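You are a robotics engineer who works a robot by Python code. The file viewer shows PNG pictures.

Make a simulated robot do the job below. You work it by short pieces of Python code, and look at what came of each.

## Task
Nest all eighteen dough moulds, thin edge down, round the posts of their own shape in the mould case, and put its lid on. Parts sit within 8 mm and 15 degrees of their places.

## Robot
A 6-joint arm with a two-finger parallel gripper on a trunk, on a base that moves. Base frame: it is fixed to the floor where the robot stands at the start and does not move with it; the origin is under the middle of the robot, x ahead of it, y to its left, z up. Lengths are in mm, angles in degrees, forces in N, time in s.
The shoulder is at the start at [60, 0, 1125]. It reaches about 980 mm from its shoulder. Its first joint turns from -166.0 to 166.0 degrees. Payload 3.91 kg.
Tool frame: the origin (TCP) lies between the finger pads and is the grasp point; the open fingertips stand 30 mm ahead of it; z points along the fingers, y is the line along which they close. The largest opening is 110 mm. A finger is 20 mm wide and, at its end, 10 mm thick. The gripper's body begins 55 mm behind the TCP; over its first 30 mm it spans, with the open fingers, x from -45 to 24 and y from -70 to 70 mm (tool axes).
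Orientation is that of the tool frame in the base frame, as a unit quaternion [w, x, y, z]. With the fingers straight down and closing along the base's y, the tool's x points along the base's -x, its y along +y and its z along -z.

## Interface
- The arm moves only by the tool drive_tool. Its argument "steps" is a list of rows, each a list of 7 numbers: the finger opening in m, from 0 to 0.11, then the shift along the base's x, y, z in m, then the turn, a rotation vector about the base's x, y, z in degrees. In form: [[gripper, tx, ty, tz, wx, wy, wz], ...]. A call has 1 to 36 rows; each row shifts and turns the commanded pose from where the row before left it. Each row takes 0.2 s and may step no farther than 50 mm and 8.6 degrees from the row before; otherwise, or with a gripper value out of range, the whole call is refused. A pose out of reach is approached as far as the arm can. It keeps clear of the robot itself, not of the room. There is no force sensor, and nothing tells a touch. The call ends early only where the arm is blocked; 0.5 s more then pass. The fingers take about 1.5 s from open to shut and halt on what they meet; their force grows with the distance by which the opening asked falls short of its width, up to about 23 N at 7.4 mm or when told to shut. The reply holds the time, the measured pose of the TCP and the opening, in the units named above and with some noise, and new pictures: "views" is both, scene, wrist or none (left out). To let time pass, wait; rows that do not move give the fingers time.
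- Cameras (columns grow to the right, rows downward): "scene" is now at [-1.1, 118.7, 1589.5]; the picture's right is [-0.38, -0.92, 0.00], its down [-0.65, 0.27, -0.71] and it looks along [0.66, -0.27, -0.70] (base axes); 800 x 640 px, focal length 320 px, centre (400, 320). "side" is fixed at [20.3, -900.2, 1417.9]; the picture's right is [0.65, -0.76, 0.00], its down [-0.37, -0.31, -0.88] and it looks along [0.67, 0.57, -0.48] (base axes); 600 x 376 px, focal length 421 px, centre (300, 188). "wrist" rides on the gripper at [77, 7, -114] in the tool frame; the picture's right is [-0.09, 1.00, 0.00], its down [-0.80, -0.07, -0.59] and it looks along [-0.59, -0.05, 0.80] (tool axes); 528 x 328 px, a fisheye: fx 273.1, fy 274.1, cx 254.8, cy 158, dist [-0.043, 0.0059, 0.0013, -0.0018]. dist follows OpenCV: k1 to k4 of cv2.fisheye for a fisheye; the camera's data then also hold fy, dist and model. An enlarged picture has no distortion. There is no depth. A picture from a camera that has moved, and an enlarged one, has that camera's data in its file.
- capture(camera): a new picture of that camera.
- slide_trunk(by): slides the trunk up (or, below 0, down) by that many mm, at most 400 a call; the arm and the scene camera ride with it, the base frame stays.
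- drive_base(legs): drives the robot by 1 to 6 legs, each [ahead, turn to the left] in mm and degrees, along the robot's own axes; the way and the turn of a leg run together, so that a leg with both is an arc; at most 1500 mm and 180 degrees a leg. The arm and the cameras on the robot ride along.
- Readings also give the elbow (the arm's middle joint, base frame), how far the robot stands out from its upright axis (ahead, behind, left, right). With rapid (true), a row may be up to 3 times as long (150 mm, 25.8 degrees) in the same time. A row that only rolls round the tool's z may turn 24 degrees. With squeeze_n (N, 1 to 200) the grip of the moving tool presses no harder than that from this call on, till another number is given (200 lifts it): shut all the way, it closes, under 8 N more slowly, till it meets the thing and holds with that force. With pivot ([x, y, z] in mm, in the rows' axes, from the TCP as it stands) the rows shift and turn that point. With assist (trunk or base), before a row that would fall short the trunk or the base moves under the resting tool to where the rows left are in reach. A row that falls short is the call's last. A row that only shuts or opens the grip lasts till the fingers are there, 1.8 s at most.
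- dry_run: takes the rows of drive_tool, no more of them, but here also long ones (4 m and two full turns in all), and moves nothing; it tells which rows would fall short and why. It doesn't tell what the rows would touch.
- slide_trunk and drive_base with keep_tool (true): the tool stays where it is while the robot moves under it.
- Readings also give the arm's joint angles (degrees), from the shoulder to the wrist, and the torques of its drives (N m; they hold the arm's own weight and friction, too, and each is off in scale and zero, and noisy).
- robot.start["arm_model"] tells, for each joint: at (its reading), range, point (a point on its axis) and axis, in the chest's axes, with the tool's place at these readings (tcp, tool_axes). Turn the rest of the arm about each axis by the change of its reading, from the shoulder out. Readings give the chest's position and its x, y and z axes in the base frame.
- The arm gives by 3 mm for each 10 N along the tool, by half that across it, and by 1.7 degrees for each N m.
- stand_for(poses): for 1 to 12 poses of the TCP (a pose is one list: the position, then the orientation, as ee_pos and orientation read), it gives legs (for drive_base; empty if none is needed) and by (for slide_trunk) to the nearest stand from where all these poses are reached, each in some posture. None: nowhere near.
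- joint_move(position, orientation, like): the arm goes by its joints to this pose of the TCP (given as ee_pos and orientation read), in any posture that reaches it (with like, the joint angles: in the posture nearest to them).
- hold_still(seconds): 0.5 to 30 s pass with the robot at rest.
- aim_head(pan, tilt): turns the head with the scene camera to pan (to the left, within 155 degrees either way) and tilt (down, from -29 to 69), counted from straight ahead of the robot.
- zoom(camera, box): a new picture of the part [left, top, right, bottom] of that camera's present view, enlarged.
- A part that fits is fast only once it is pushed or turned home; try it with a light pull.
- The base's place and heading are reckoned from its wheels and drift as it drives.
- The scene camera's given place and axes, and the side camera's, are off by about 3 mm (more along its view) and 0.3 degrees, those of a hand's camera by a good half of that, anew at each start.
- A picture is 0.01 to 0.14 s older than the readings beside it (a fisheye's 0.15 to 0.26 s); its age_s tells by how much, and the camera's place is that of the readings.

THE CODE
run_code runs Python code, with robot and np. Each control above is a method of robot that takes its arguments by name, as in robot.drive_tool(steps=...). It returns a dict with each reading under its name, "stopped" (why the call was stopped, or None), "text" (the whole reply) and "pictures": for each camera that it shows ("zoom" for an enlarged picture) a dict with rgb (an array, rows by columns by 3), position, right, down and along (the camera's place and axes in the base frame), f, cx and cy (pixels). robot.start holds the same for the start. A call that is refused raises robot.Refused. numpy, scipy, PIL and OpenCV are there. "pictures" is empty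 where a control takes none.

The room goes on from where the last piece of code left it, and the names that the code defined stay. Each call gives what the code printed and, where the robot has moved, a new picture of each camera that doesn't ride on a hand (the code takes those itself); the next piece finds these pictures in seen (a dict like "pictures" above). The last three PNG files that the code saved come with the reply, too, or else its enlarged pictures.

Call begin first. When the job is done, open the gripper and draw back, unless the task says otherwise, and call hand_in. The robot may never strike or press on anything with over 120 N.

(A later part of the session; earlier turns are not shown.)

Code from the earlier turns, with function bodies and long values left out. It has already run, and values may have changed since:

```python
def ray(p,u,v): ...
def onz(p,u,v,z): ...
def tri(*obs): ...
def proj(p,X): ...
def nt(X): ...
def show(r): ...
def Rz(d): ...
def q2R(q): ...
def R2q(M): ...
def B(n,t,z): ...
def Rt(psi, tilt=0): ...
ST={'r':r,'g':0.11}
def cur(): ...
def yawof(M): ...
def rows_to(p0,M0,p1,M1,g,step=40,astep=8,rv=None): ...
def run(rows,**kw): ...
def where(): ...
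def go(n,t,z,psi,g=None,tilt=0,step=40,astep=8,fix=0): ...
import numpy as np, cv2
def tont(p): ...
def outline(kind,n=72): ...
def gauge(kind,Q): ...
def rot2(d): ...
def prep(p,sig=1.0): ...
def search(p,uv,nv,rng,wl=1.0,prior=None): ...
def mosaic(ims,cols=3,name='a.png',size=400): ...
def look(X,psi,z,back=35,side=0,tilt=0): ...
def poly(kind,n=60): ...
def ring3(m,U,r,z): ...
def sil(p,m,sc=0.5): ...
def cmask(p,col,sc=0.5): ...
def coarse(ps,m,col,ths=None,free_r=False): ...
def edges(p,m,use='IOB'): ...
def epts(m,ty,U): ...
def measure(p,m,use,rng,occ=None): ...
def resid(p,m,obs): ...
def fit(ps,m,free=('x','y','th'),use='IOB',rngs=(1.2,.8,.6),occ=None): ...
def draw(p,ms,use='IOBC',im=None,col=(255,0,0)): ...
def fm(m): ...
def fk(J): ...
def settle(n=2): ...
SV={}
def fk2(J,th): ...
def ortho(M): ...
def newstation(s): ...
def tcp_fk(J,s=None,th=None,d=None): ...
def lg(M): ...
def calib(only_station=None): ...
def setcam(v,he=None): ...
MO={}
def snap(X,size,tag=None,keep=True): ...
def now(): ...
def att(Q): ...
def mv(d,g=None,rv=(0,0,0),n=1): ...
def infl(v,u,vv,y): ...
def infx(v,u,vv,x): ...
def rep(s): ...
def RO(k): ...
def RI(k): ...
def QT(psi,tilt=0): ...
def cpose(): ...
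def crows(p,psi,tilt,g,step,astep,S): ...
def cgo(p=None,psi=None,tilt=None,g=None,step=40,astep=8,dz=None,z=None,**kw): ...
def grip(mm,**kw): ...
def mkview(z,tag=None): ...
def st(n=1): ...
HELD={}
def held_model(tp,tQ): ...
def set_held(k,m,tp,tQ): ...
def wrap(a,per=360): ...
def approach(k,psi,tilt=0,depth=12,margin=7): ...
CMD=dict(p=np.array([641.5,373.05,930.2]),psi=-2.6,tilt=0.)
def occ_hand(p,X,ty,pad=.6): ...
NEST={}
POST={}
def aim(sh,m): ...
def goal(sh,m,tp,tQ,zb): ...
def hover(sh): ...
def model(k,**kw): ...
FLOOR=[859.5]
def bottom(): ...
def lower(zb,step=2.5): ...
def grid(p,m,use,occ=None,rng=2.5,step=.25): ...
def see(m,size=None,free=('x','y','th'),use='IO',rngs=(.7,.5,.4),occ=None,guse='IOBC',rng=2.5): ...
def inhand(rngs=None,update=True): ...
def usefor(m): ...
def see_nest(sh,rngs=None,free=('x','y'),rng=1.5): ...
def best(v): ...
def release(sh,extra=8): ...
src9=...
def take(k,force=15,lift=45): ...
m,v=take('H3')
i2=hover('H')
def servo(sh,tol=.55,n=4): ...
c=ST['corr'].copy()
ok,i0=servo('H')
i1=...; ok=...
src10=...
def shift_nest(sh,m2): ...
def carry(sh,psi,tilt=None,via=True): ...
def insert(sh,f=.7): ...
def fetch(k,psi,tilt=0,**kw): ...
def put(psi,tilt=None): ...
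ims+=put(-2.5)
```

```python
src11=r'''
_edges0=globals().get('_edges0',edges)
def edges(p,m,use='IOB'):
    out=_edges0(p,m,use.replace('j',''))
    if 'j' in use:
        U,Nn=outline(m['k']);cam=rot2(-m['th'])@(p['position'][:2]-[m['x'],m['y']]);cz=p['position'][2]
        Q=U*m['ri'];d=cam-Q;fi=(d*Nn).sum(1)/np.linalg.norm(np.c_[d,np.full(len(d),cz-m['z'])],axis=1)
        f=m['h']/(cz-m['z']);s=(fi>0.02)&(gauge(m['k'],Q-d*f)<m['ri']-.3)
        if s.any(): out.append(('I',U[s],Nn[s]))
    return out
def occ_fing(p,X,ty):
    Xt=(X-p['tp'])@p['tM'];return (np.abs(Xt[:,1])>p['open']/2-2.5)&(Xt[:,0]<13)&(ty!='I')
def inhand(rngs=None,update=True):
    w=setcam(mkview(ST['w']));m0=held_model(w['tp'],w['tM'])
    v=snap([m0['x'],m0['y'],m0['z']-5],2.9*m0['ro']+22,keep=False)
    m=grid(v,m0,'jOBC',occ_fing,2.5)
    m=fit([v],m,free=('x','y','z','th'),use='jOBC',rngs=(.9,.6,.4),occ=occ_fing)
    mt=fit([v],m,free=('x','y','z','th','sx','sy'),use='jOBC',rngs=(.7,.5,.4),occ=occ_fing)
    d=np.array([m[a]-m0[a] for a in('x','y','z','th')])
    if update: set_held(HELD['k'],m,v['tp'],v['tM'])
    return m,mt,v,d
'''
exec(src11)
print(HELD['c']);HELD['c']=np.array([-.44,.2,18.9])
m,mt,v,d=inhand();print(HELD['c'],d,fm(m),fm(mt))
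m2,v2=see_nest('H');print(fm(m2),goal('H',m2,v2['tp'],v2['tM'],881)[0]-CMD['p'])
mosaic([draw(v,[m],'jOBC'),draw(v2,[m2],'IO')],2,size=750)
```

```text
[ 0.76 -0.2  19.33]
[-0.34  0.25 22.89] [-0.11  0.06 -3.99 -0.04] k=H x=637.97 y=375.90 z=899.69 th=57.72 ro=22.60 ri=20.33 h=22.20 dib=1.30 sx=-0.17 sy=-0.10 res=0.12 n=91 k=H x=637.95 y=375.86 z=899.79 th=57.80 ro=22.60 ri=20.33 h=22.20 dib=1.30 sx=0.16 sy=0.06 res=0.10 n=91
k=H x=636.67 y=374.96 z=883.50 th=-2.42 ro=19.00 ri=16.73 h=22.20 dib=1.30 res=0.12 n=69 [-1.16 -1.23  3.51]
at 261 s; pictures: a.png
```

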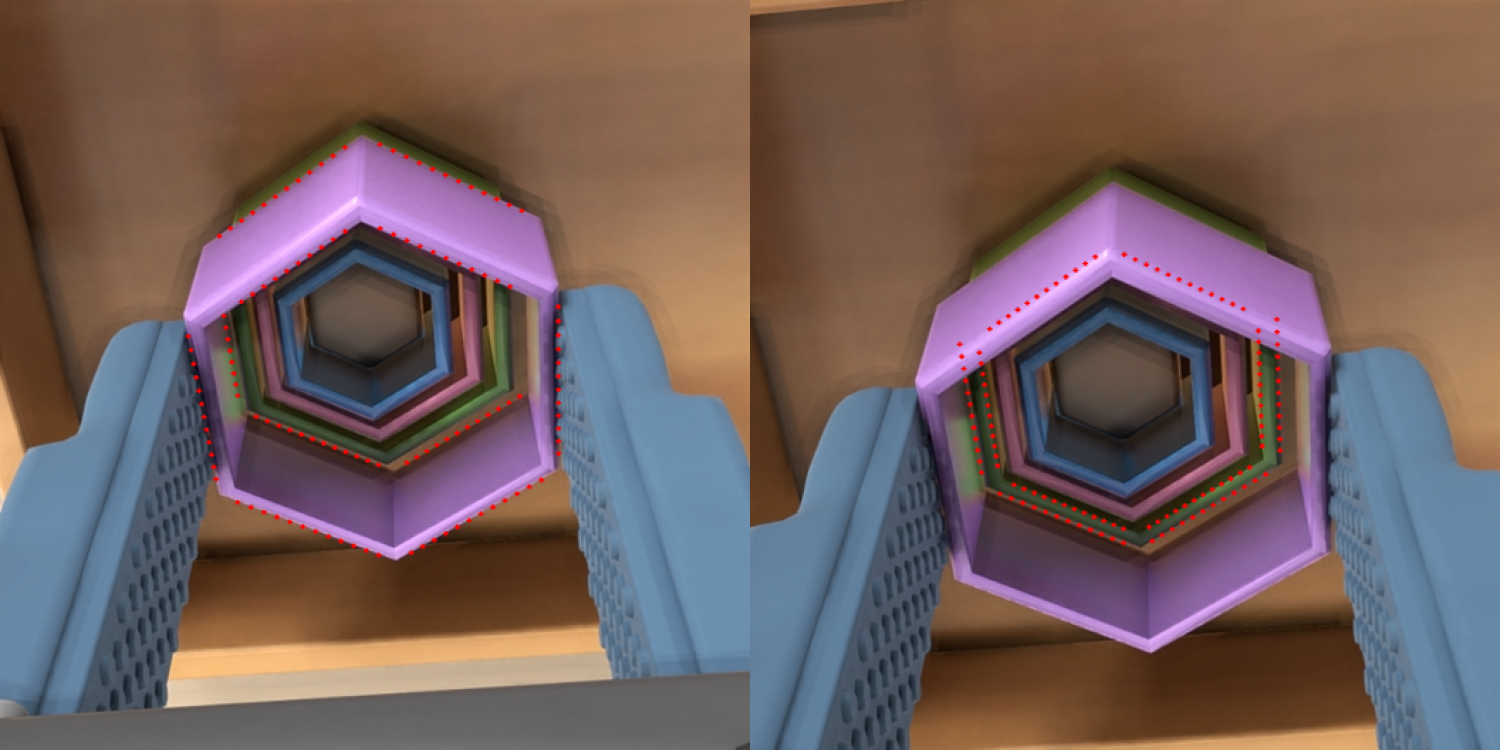

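```python
print(ST['r']['opening'],bottom())
cgo(CMD['p']+[-.8,-.9,0])
ok,i1=lower(872);ims=[i1]
if ok:
    m2,v=see_nest('H');print(goal('H',m2,v['tp'],v['tM'],872)[0]-CMD['p'],m2['res'])
    ok,i2=lower(FLOOR[0]+.6);ims.append(i2)
    if ok: ims.append(release('H'))
mosaic(ims,3,size=500)
```

```text
44.7 877.442778572692
lower to 872.0: err [-0.23  0.22 -0.08  0.19  0.21  0.24] slip [ 0.05  0.   -0.32  0.03] tilt 0.3 0.6 tq [-29.13, -7.39]
[-0.49  0.11  0.04] 0.07065538255175367
lower to 862.1: err [-0.43  0.01  0.23  0.19  0.2   0.23] slip [ 0.09 -0.03 -0.36 -0.14] tilt -0.0 0.8 tq [-28.79, -7.42]
H4 placed at 636.4 374.9 top z 882.9 res 0.07; offsets from innermost (x,y,turn): [(0.0, 0.0, 0.1), (-0.4, 0.7, -0.1), (-0.5, 1.2, 0.2), (-1.2, 0.8, 0.3)]
at 269 s; pictures: scene, side, a.png
```

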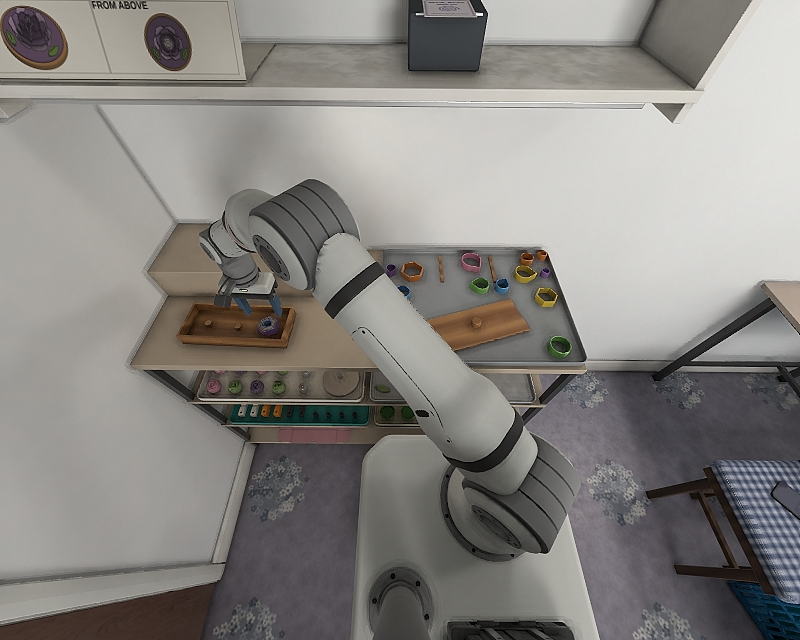

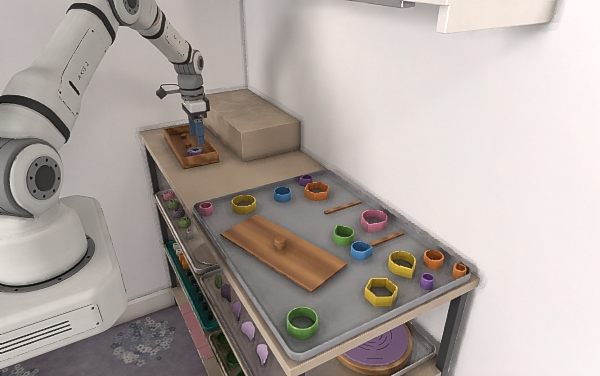

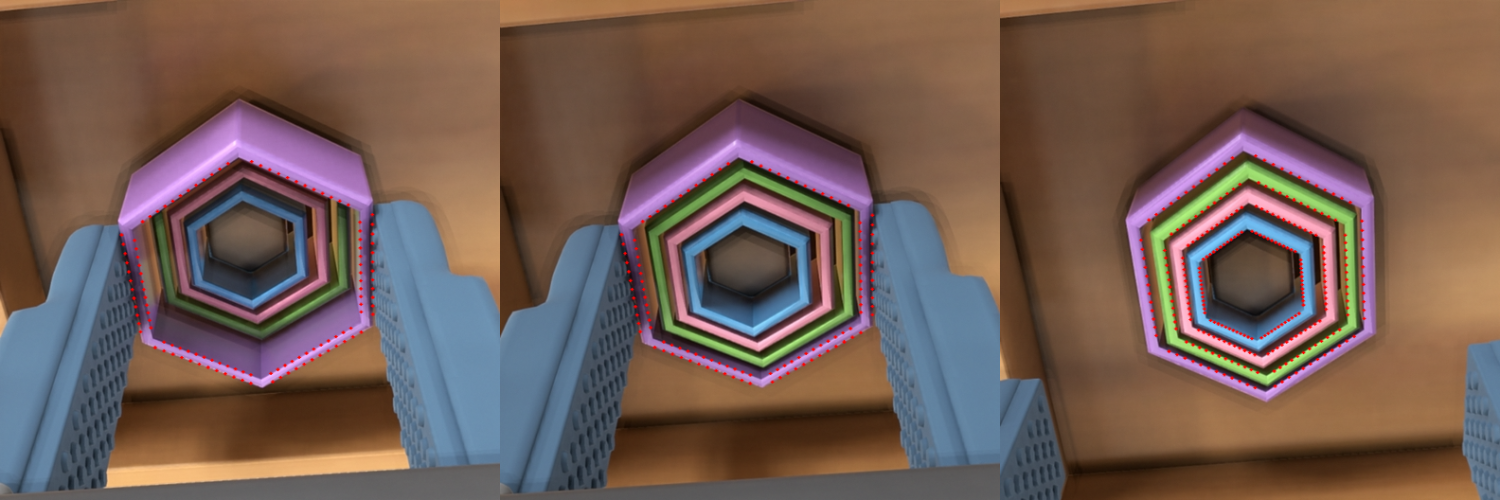

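```python
def ortho_im(v,c,z,half=60,s=4):
    a=(np.arange(2*half*s)+.5)/s-half;A,Bq=np.meshgrid(a,a)
    X=np.c_[(c[0]-Bq).ravel(),(c[1]-A).ravel(),np.full(A.size,float(z))];uv=(proj(v,X)-.5).astype(np.float32).reshape(*A.shape,2)
    im=cv2.remap(np.ascontiguousarray(v['rgb'][...,:3]),uv[...,0],uv[...,1],cv2.INTER_LINEAR)
    for g in range(int(np.ceil((c[0]-half)/10))*10,int(c[0]+half),10):
        y=int((c[0]-g+half)*s);cv2.line(im,(0,y),(10,y),(255,0,0),1)
        if g%20==0: cv2.putText(im,str(g),(12,y+4),0,.4,(255,0,0),1)
    for g in range(int(np.ceil((c[1]-half)/10))*10,int(c[1]+half),10):
        x=int((c[1]-g+half)*s);cv2.line(im,(x,0),(x,10),(255,0,0),1);cv2.line(im,(x,half*s-4),(x,half*s+4),(255,0,0),1)
        if g%20==0: cv2.putText(im,str(g),(x-16,24),0,.4,(255,0,0),1)
    return im
mosaic([ortho_im(setcam(SV[k][0]),[MO[k]['x'],MO[k]['y']],867) for k in ('H5','D1','R5','R2','D2','R3')],3,size=480)
```

```text
at 269 s; pictures: a.png
```

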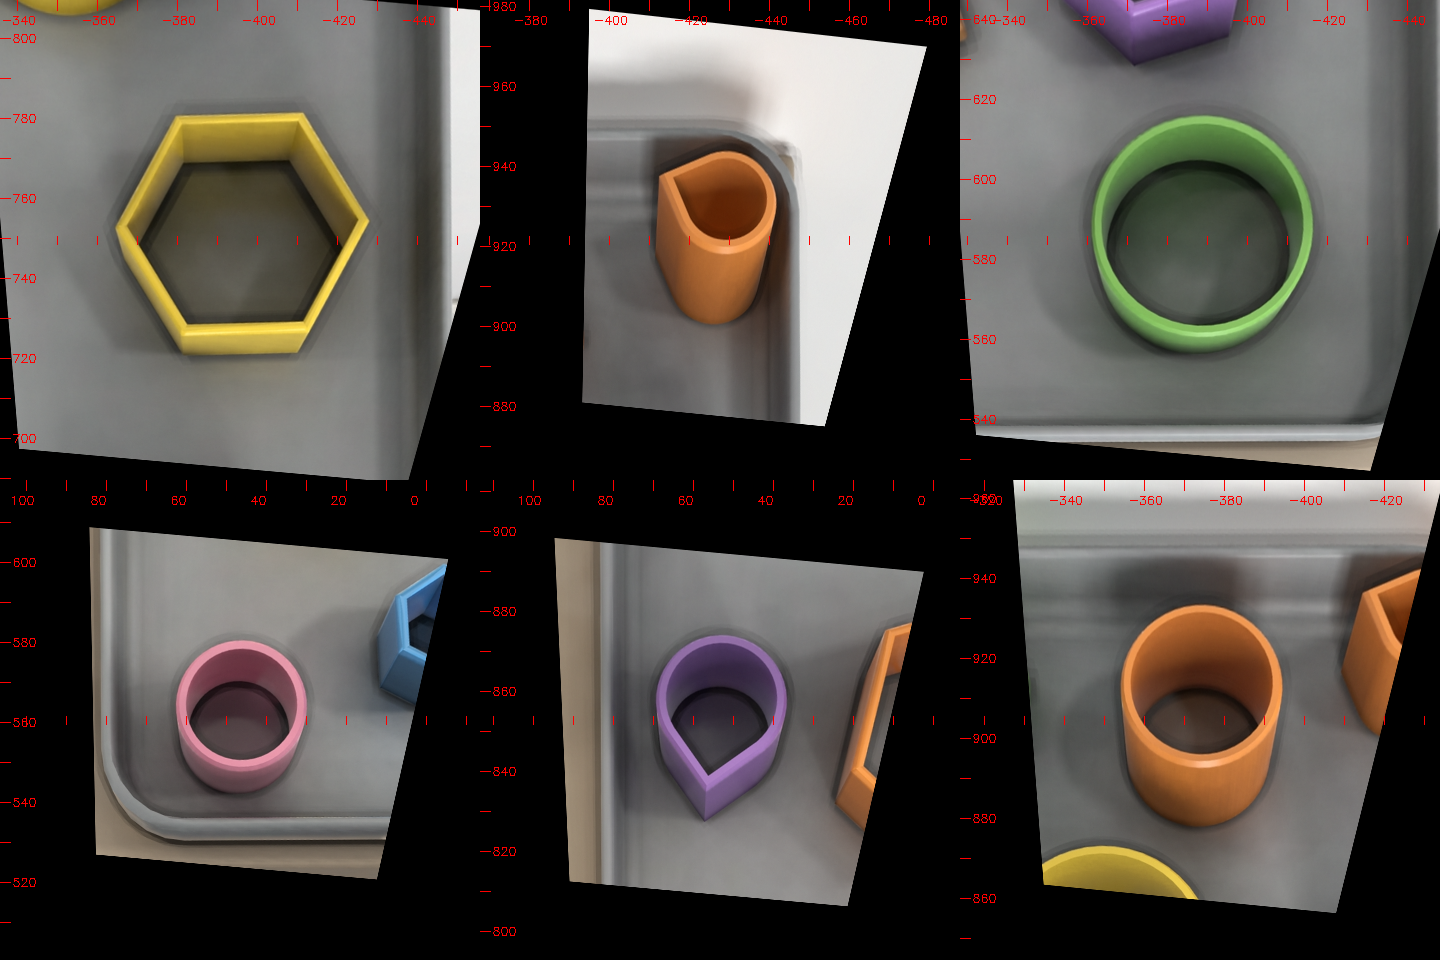

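```python
src12=r'''
def grid(p,m,use,occ=None,rng=2.5,step=.25,score=False):
    lab=prep(p)
    if 'gx' not in p:
        l=cv2.GaussianBlur(lab,(0,0),.8);p['gx']=cv2.Sobel(l,cv2.CV_32F,1,0,ksize=3)/8;p['gy']=cv2.Sobel(l,cv2.CV_32F,0,1,ksize=3)/8
    Xs=[];Ns=[]
    for ty,U,Nn in edges(p,m,use):
        X=epts(m,ty,U);tv=proj(p,epts(m,ty,U+1e-3*np.c_[-Nn[:,1],Nn[:,0]]))-proj(p,X);tv/=np.linalg.norm(tv,axis=1)[:,None]
        s=~occ(p,X,ty) if occ else np.ones(len(X),bool);Xs.append(X[s]);Ns.append(np.c_[tv[:,1],-tv[:,0]][s])
    X=np.vstack(Xs);Nv=np.vstack(Ns);uv=proj(p,X);Jx=proj(p,X+[1,0,0])-uv;Jy=proj(p,X+[0,1,0])-uv
    a=np.arange(-rng,rng+1e-6,step);DX,DY=[g.ravel() for g in np.meshgrid(a,a)]
    U=(uv[None]+DX[:,None,None]*Jx[None]+DY[:,None,None]*Jy[None]-.5).astype(np.float32)
    gx=cv2.remap(p['gx'],U[...,0],U[...,1],cv2.INTER_LINEAR);gy=cv2.remap(p['gy'],U[...,0],U[...,1],cv2.INTER_LINEAR)
    G=np.linalg.norm(gx*Nv[None,:,0,None]+gy*Nv[None,:,1,None],axis=2)
    sc=np.sqrt(G).mean(1)*(1-.04*(DX**2+DY**2)/rng**2);i=sc.argmax()
    q=dict(m,x=m['x']+float(DX[i]),y=m['y']+float(DY[i]))
    return (q,sc[i]) if score else q
def inhand(rngs=None,update=True,dths=(0,)):
    w=setcam(mkview(ST['w']));m0=held_model(w['tp'],w['tM'])
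    v=snap([m0['x'],m0['y'],m0['z']-5],2.9*m0['ro']+24,keep=False)
    c=[grid(v,dict(m0,z=m0['z']-dz,th=m0['th']+dt),'jOBC',occ_fing,2.,score=True) for dz in (-3,-1.5,0,1.5,3,4.5,6) for dt in dths]
    m=max(c,key=lambda a:a[1])[0]
    m=fit([v],m,free=('x','y','z','th'),use='jOBC',rngs=(.8,.6,.4,.4),occ=occ_fing)
    mt=fit([v],m,free=('x','y','z','th','sx','sy'),use='jOBC',rngs=(.7,.5,.4),occ=occ_fing)
    mt['sx']-=0;d=np.array([m[a]-m0[a] for a in('x','y','z','th')])
    if update: set_held(HELD['k'],m,v['tp'],v['tM'])
    return m,mt,v,d
def take(k,force=200,lift=45,dths=(0,)):
    cgo(ST['tgt']-ST['tz']*20,step=20);cgo(ST['tgt'],step=7);e=st()
    w=setcam(mkview(ST['w']));set_held(k,MO[k],w['tp'],w['tM']);HELD['c'][1]=.2
    o=grip(0,squeeze_n=force);settle(1);o=ST['r']['opening']
    cgo(dz=8,step=4);cgo(dz=lift-8,step=20);st()
    m,mt,v,d=inhand(dths=dths)
    print(k,'err at grasp',e,'opening',o,'width %.1f'%(2*RO(k)),'in-hand c',HELD['c'],'moved',d,'res %.2f'%m['res'],'tilt %.1f %.1f'%(mt['sx'],mt['sy']))
    return m,v
_cgo=globals().get('_cgo',cgo)
def cgo(p=None,psi=None,tilt=None,g=None,step=None,astep=None,**kw):
    return _cgo(p,psi,tilt,g,step=step or (25 if HELD else 40),astep=astep or (6 if HELD else 8),**kw)
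'''
exec(src12)
ims=fetch('H5',wrap(MO['H5']['th'],60),depth=15,margin=5.5);ims+=put(-2.5)
mosaic(ims,3,size=400)
```

```text
H5 seen shift [ 0.43 -0.27 -0.11] res 0.08 n 120
H5 err at grasp [-0.45  0.48 -0.23  0.01 -0.22  0.28] opening 51.7 width 52.4 in-hand c [-0.88  0.24 15.71] moved [ 0.47 -0.21 -0.83  0.14] res 0.05 tilt 0.1 -0.3
carry: psi -2.3 err [-0.19  0.07  0.46  0.26 -0.04 -0.05] in-hand moved [ 0.04 -0.05  0.04  0.02] tilt 0.2 -0.0 | nest shift -0.17 -0.11 res 0.13 n 113
hover: err [-0.07 -0.12  0.51  0.25 -0.03 -0.09] in-hand moved [ 0.08 -0.01 -0.18  0.04] | nest shift -0.14 -0.19 res 0.12 n 80 correction [-0.29 -0.05  0.15] -0.00
lower to 881.0: err [ 0.36  0.21  0.18  0.25 -0.04 -0.09] slip [-0.02 -0.    0.1   0.06] tilt -0.0 0.0 tq [-28.9, -7.5]
   recentre [-0.34 -0.11  0.  ] res 0.12 n 83
lower to 873.5: err [ 0.08  0.88  0.96  0.32 -0.1   0.01] slip [ 0.04 -0.02 -0.21 -0.03] tilt 0.3 0.4 tq [-29.12, -7.49]
   recentre [ 0.45 -0.35  0.  ] res 0.06 n 93
lower to 862.1: err [-0.77  0.54 -0.    0.24 -0.04 -0.09] slip [ 0.14 -0.03 -0.43 -0.1 ] tilt 0.3 0.7 tq [-29.14, -7.27]
H5 placed at 636.1 375.2 top z 882.9 res 0.08; offsets from innermost (x,y,turn): [(0.0, 0.0, -0.1), (-0.4, 0.7, -0.3), (-0.5, 1.3, 0.1), (-1.1, 0.8, 0.1), (-1.7, 1.0, -0.0)]
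at 304 s; pictures: scene, side, a.png
```

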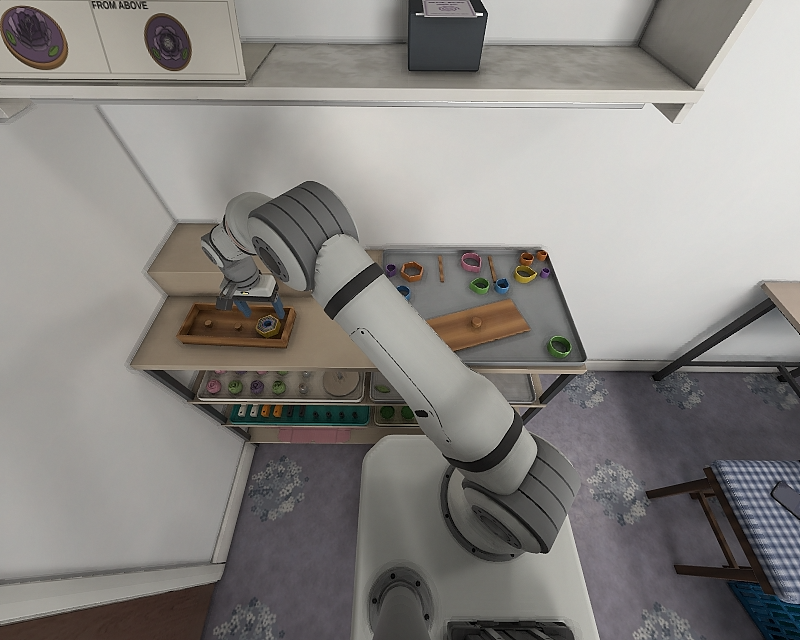

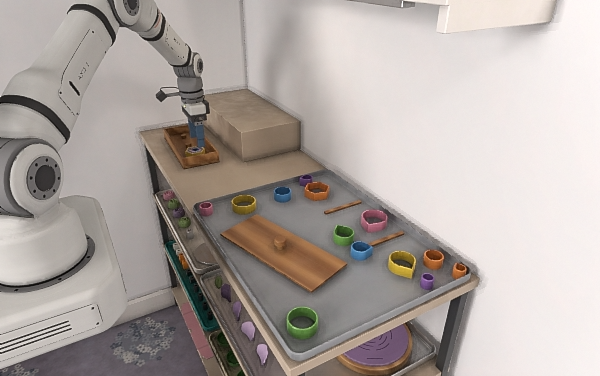

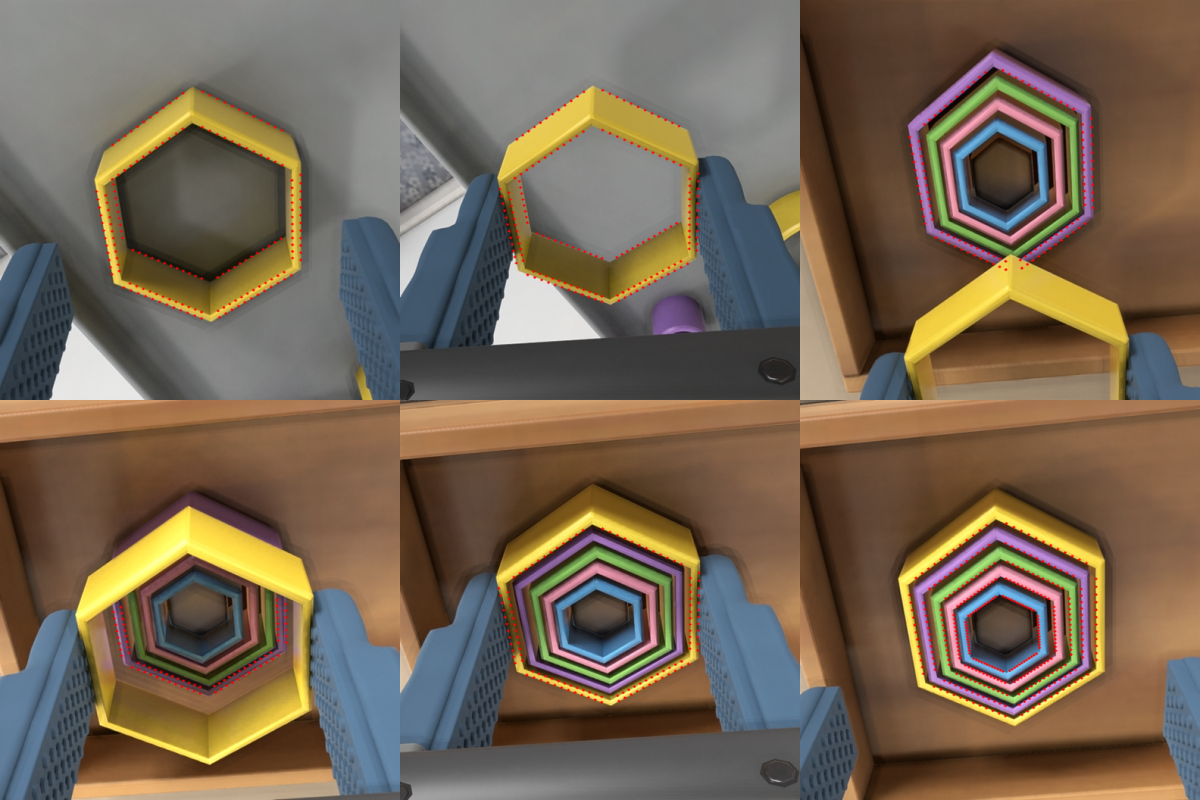

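```python
FLOOR[0]=861.0;NEST['H']['z']=883.0;shift_nest('H',dict(x=NEST['H']['x']+.2,y=NEST['H']['y']))
exec(src10.replace('FLOOR[0]+.6','FLOOR[0]+1.0'))
print(MO['H6']['th'])
ims=fetch('H6',wrap(MO['H6']['th'],60)+60,depth=15,margin=5.5);ims+=put(-2.5)
mosaic(ims,3,size=400)
```

```text
46.39996534943029
H6 seen shift [ 0.66 -0.78 -0.08] res 0.06 n 120
H6 err at grasp [-0.39  0.43 -0.38  0.06  0.13  0.04] opening 59.1 width 59.6 in-hand c [-0.2   0.22 15.48] moved [ 0.13  0.17 -0.67  0.09] res 0.04 tilt 0.1 -0.2
carry: psi -2.5 err [-0.66  1.62 -0.36  0.11  0.1   0.18] in-hand moved [ 0.05 -0.04 -0.07 -0.06] tilt 0.1 0.1 | nest shift -0.40 -0.56 res 0.08 n 118
hover: err [ 0.17  1.85 -1.05  0.17  0.03  0.28] in-hand moved [ 0.08 -0.   -0.17 -0.03] | nest shift 0.63 0.19 res 0.06 n 85 correction [-0.06  0.01  0.51] -0.08
lower to 880.5: err [-0.07  1.76 -0.27  0.17  0.03  0.28] slip [-0.07  0.01  0.25  0.1 ] tilt -0.0 0.1 tq [-29.11, -7.35]
   recentre [-0.38 -0.16  0.  ] res 0.09 n 77
lower to 873.0: err [-0.19  1.11  0.28  0.17  0.03  0.27] slip [-0.09  0.04  0.03  0.08] tilt 0.1 0.6 tq [-28.84, -7.53]
   recentre [0.09 0.52 0.  ] res 0.06 n 87
lower to 862.0: err [-0.97  1.65  0.46  0.17  0.02  0.27] slip [-0.01 -0.04 -0.02  0.04] tilt -0.0 0.4 tq [-29.2, -7.35]
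H6 placed at 636.2 374.5 top z 883.4 res 0.04; offsets from innermost (x,y,turn): [(0.0, 0.0, 0.1), (-0.4, 0.7, -0.1), (-0.6, 1.2, 0.2), (-1.1, 0.8, 0.2), (-1.7, 1.0, 0.1), (-1.9, 1.0, 0.1)]
at 335 s; pictures: scene, side, a.png
```

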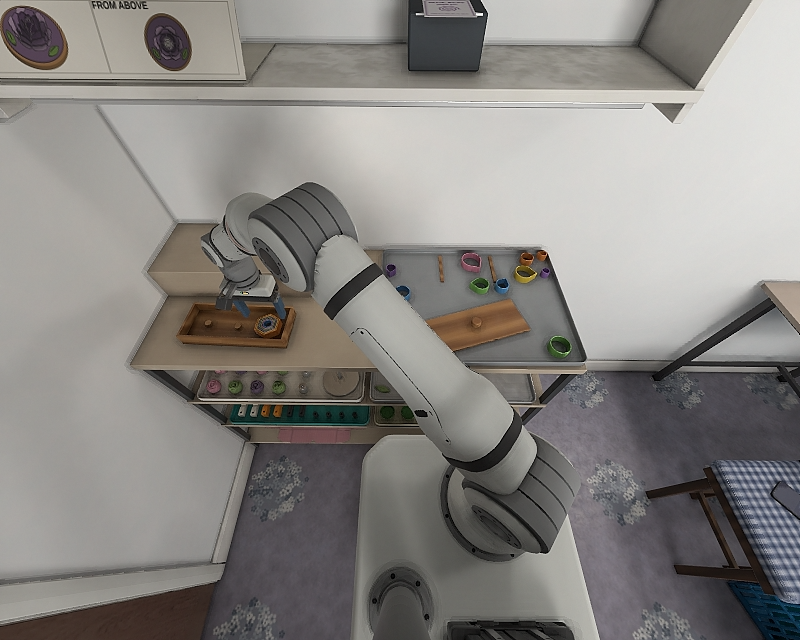

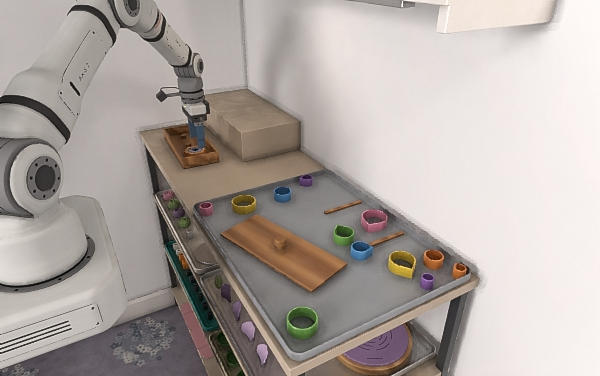

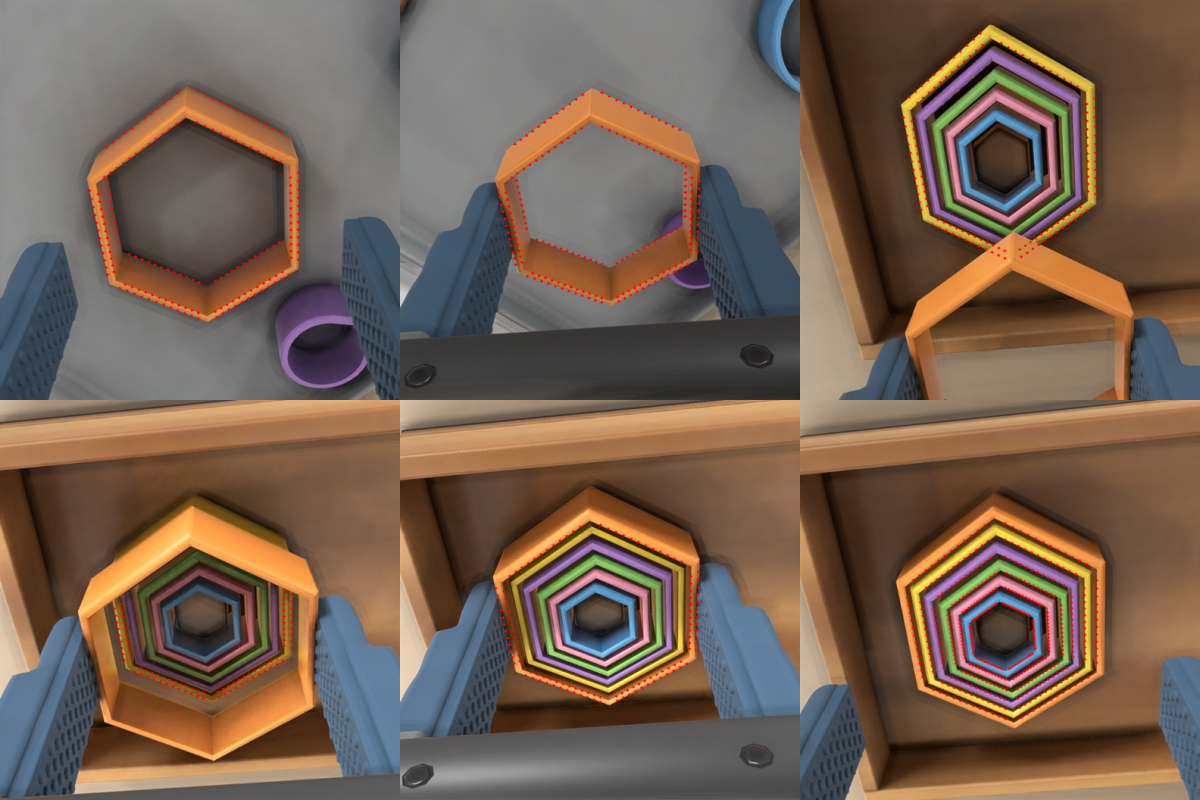

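```python
cgo(z=962);cgo([650,150,962]);cgo([850,-350,962],0,-15,g=.11);cgo([870,-350,940]);st()
va=snap([905,-440,867],110)
cgo([860,-510,940]);st();vb=snap([905,-440,867],110)
cgo([865,-430,940]);st();vc=snap([905,-440,867],110)
zs=robot.zoom(camera='side',box=[425,245,485,295])['pictures']['zoom']['rgb']
mosaic([va['rgb'],vb['rgb'],zs]+[ortho_im(v,[910,-435],868,half=40,s=6) for v in (va,vb,vc)],3,size=520)
```

```text
at 345 s; pictures: scene, side, a.png
```

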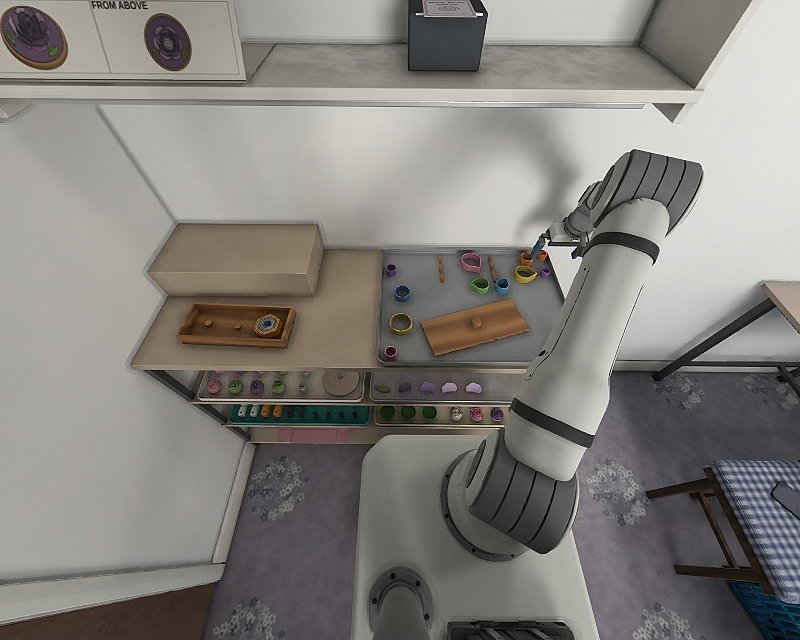

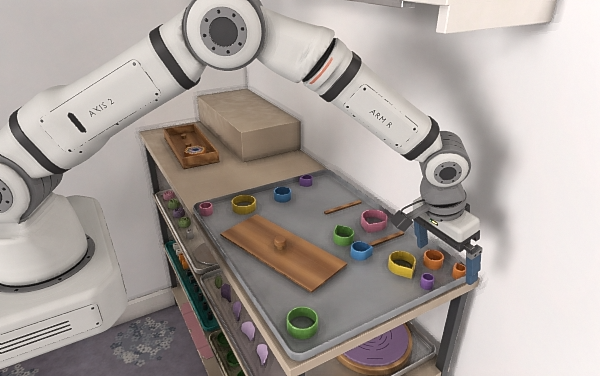

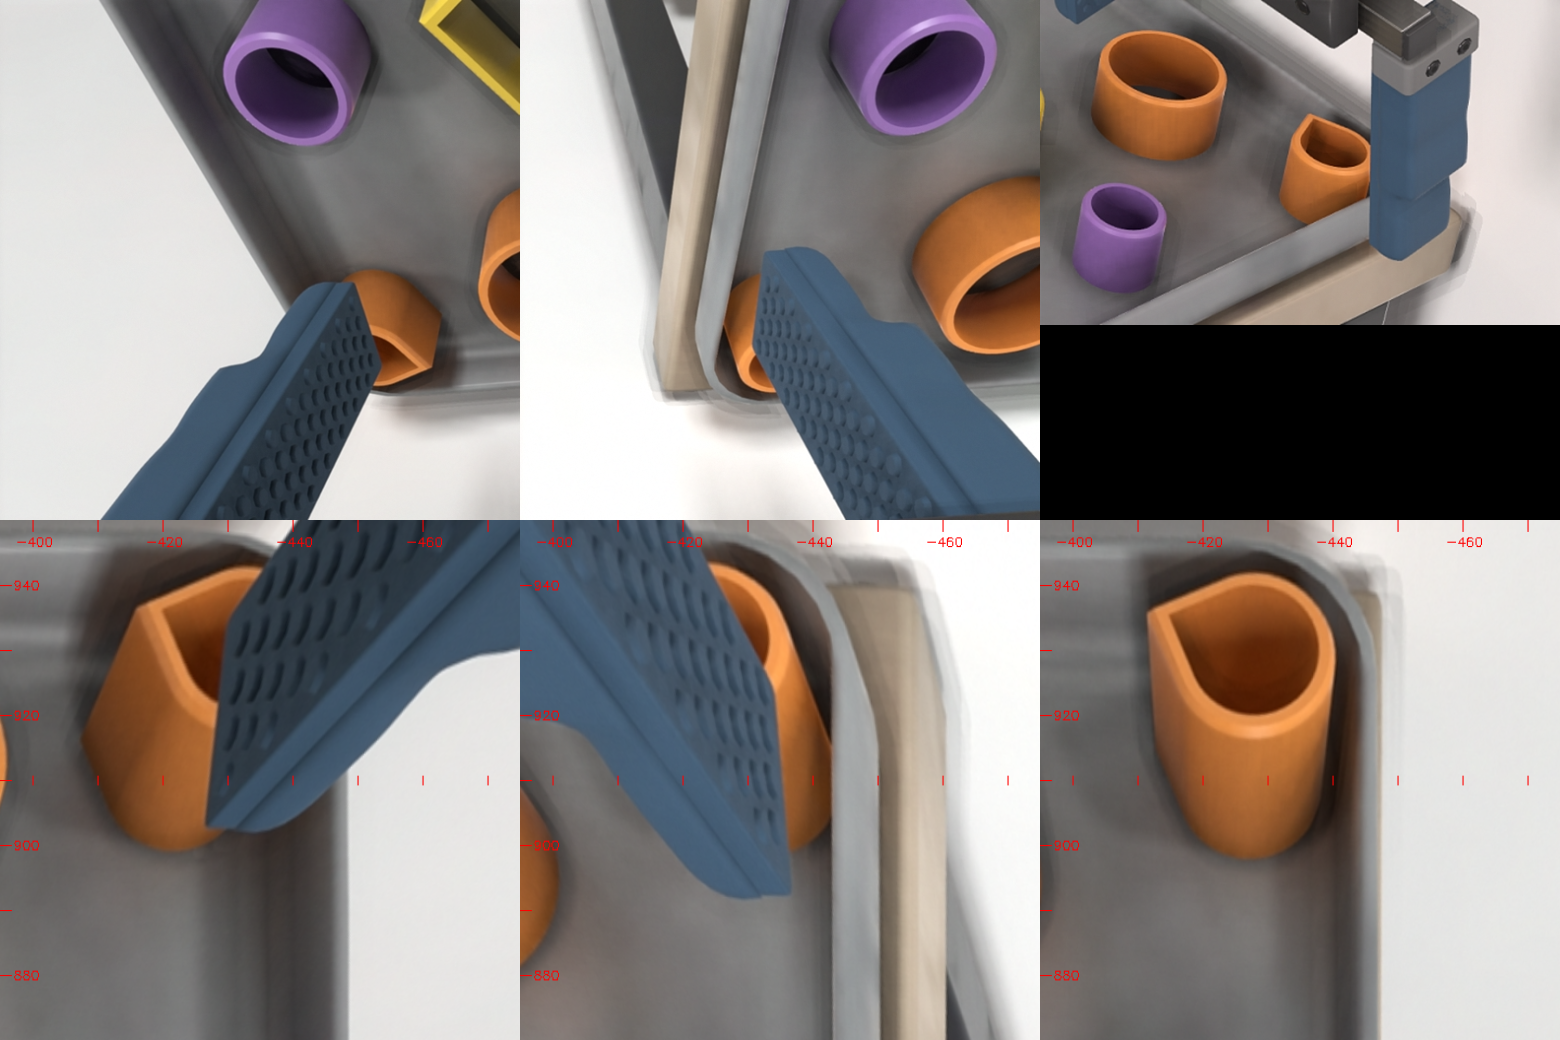

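```python
src13=r'''
TRAY=855.2
def setdown(n,t,psi,tilt=None,extra=10):
    k=HELD['k'];tilt=CMD['tilt'] if tilt is None else tilt
    h=held_model(np.zeros(3),QT(psi,tilt));p=np.array([n-h['x'],t-h['y'],max(CMD['p'][2],940)])
    cgo(z=p[2]);cgo(p,psi,tilt);st();m,mt,v,d=inhand();print('before setdown moved',d,'tilt %.1f %.1f'%(mt['sx'],mt['sy']))
    cgo(dz=TRAY+10-bottom(),step=15);cgo(dz=TRAY+.6-bottom(),step=3);st()
    h=held_model(*cpose());grip(ST['r']['opening']+extra);settle(1);HELD.clear()
    cgo(dz=16,step=5);cgo(dz=22,step=20);st()
    m,v=see(model(k,x=h['x'],y=h['y'],th=h['th']),occ=occ_hand);MO[k]=m;print(k,'set down',fm(m));return draw(v,[m])
'''
exec(src13)
ims=fetch('R3',0,tilt=-15,depth=14,margin=4.5)
cgo(CMD['p']+[-60,0,15])
ims.append(setdown(830,-30,0))
mosaic(ims,3,size=450)
```

```text
R3 seen shift [ 0.39 -0.5   0.  ] res 0.04 n 112
R3 err at grasp [-1.19  1.01  0.29  0.1   0.26  0.16] opening 38.2 width 38.0 in-hand c [-1.06  0.16 17.24] moved [ 0.44 -0.04 -0.8   0.  ] res 0.04 tilt -0.0 -0.3
before setdown moved [ 0.03  0.01 -0.02  0.  ] tilt -0.0 -0.4
R3 set down k=R x=829.38 y=-30.14 z=877.40 th=4.45 ro=19.00 ri=16.73 h=22.20 dib=1.30 res=0.06 n=112
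at 366 s; pictures: scene, side, a.png
```

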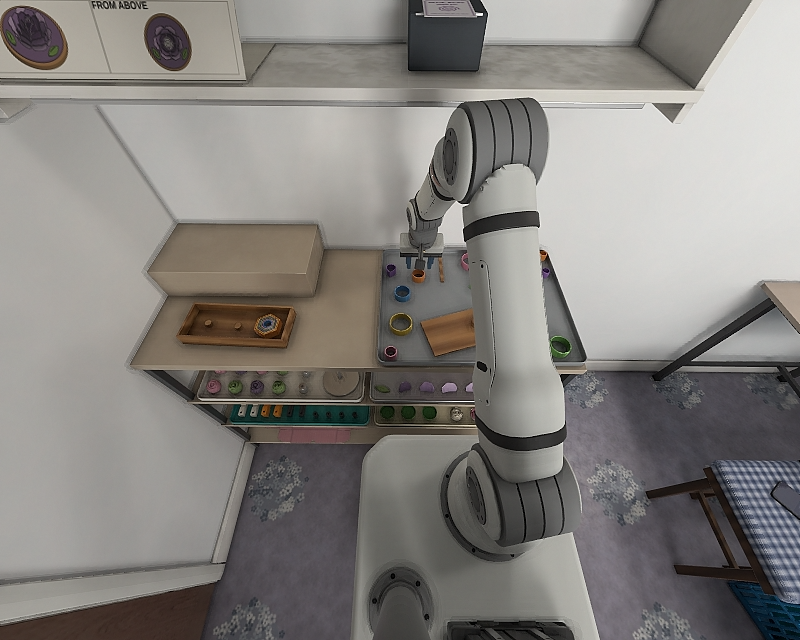

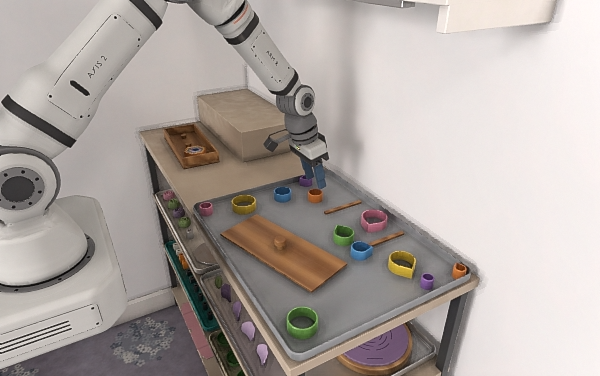

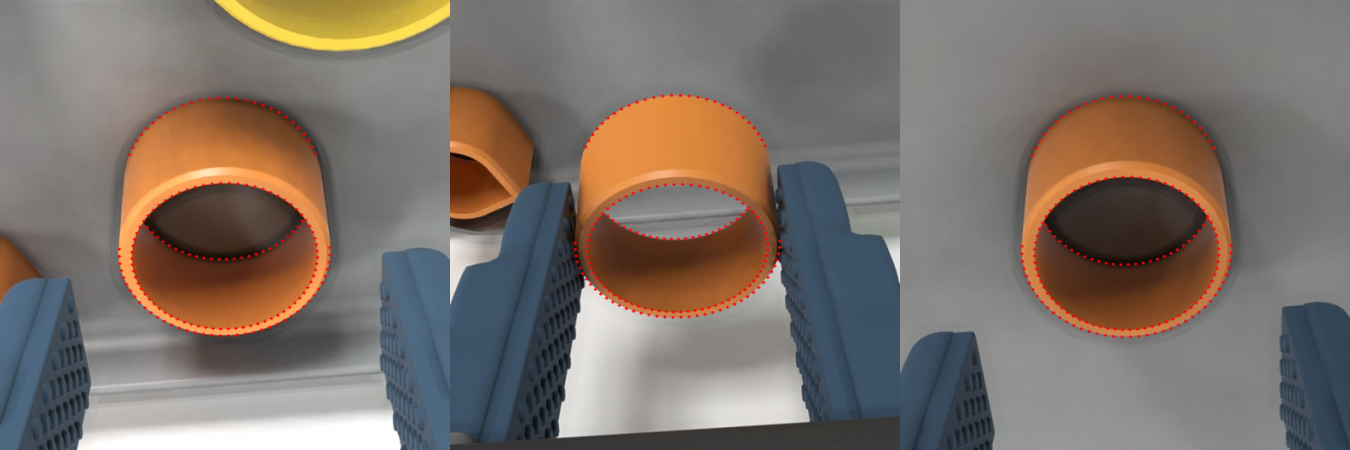

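```python
cgo(z=955);cgo([860,-400,955],0,-12,g=.036)
tz=QT(0,-12)[:,2]
def d1t(z): m=MO['D1'];return np.array([m['x']+3.5,m['y']+1.85,z])-30*tz
p=d1t(873.1)-36*tz;cgo([p[0],p[1],955]);cgo(p,step=15);print(st())
m,v=see(MO['D1']);print(fm(m));MO['D1']=m;i0=draw(v,[m])
cgo(d1t(873.1)-12*tz,step=10);cgo(d1t(875.5),step=3);print(st(2),ST['r']['joint torques'])
v=snap([m['x'],m['y'],872],75,keep=False)
zs=robot.zoom(camera='side',box=[425,240,495,290])['pictures']['zoom']['rgb']
zs2=robot.zoom(camera='side',box=[380,140,540,300])['pictures']['zoom']['rgb']
mosaic([i0,v['rgb'],zs,zs2],2,size=600)
```

```text
[ 0.06 -0.18 -0.1   0.3   0.1   0.41]
k=D x=921.42 y=-427.46 z=877.40 th=68.09 ro=11.80 ri=9.53 h=22.20 dib=1.30 res=0.04 n=106
[-0.01  0.11 -0.9   0.3   0.07  0.42] [-0.39, -31.66, -0.18, -8.46, -0.12, 0.02, 0.07]
at 374 s; pictures: scene, side, a.png
```

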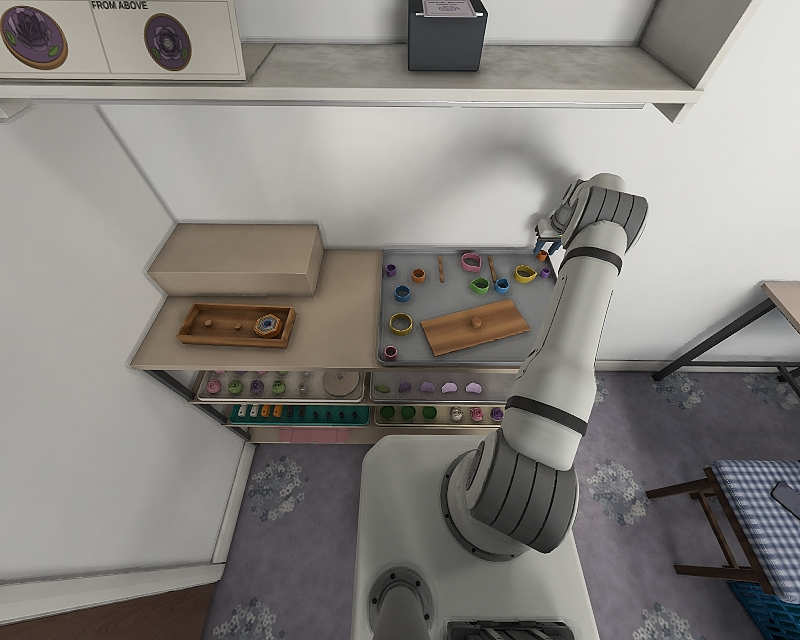

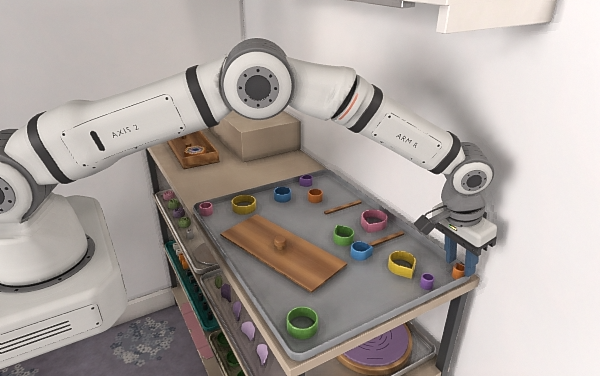

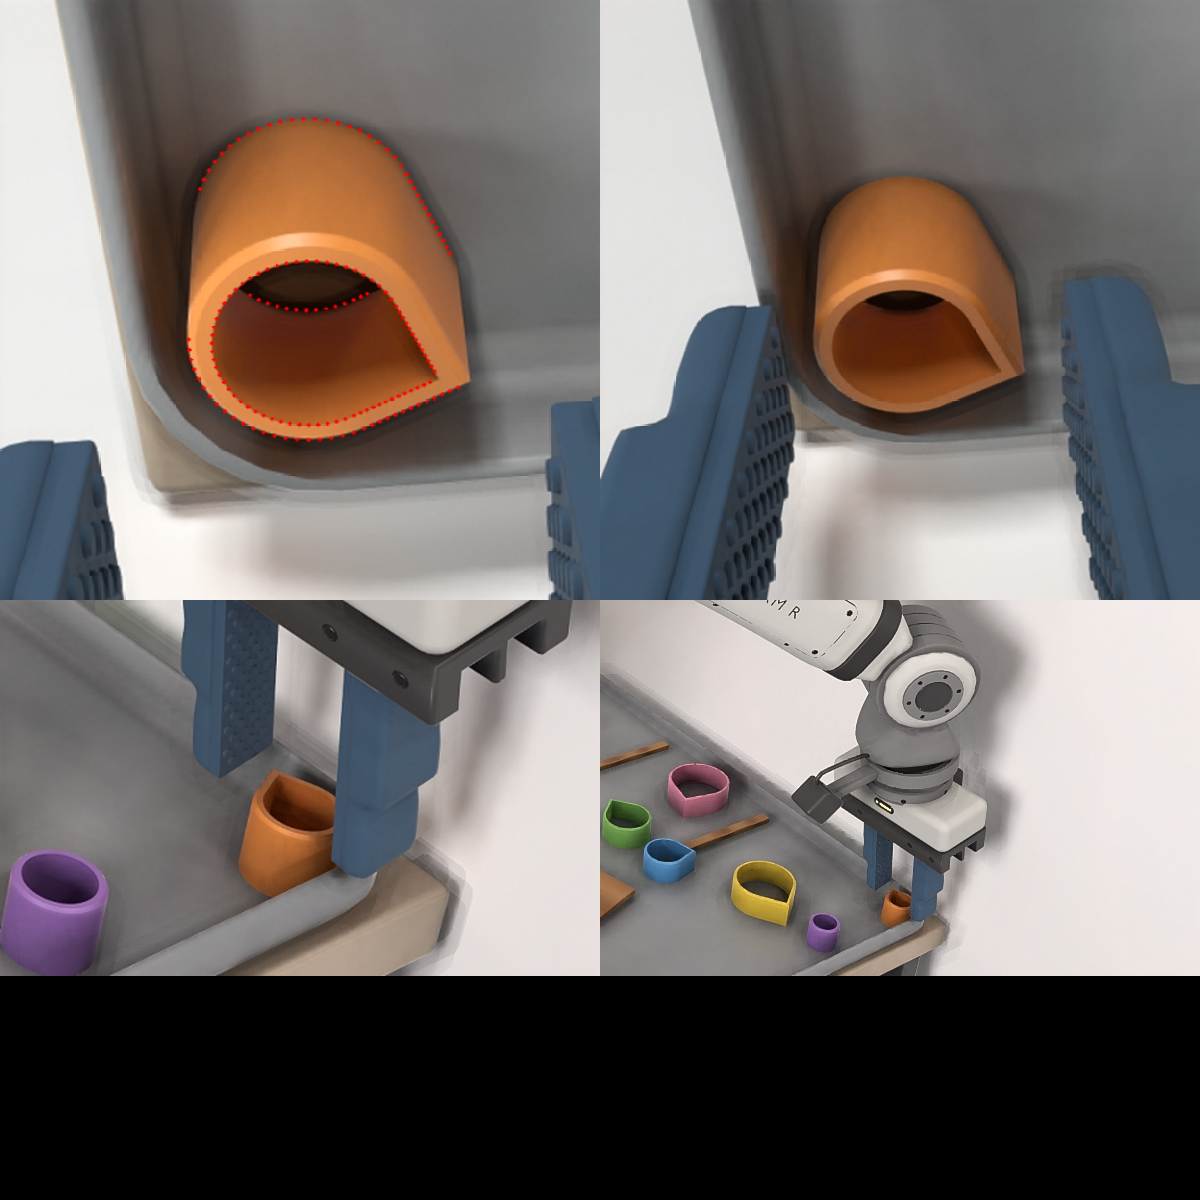

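```python
def tq(n=4):
    return np.mean([robot.hold_still(seconds=.5)['joint torques'] for i in range(n)],0)
t0=tq();print(t0)
for z in (874.5,873.5,872.7,872.0):
    cgo(d1t(z));t=tq();print(z,t-t0,st())
    if t[1]-t0[1]>.5: break
v=snap([m['x'],m['y'],872],75,keep=False)
zs=robot.zoom(camera='side',box=[425,240,495,290])['pictures']['zoom']['rgb']
mosaic([v['rgb'],zs],2,size=600)
```

```text
[ -0.31 -31.67  -0.18  -8.4   -0.11  -0.03   0.07]
874.5 [-0.08  0.03  0.02 -0.01  0.01  0.03  0.  ] [-0.11  0.17  0.08  0.32  0.11  0.42]
873.5 [-0.1  -0.05  0.06 -0.01  0.01  0.01 -0.  ] [ 0.08  0.15 -0.35  0.31  0.11  0.41]
872.7 [-0.1   0.04  0.03 -0.01  0.    0.01 -0.01] [0.08 0.15 0.45 0.31 0.11 0.41]
872.0 [-0.07  0.13  0.06  0.07  0.01  0.03 -0.01] [-1.05 -0.55 -0.61  0.32  0.21  0.39]
at 388 s; pictures: scene, side, a.png
```

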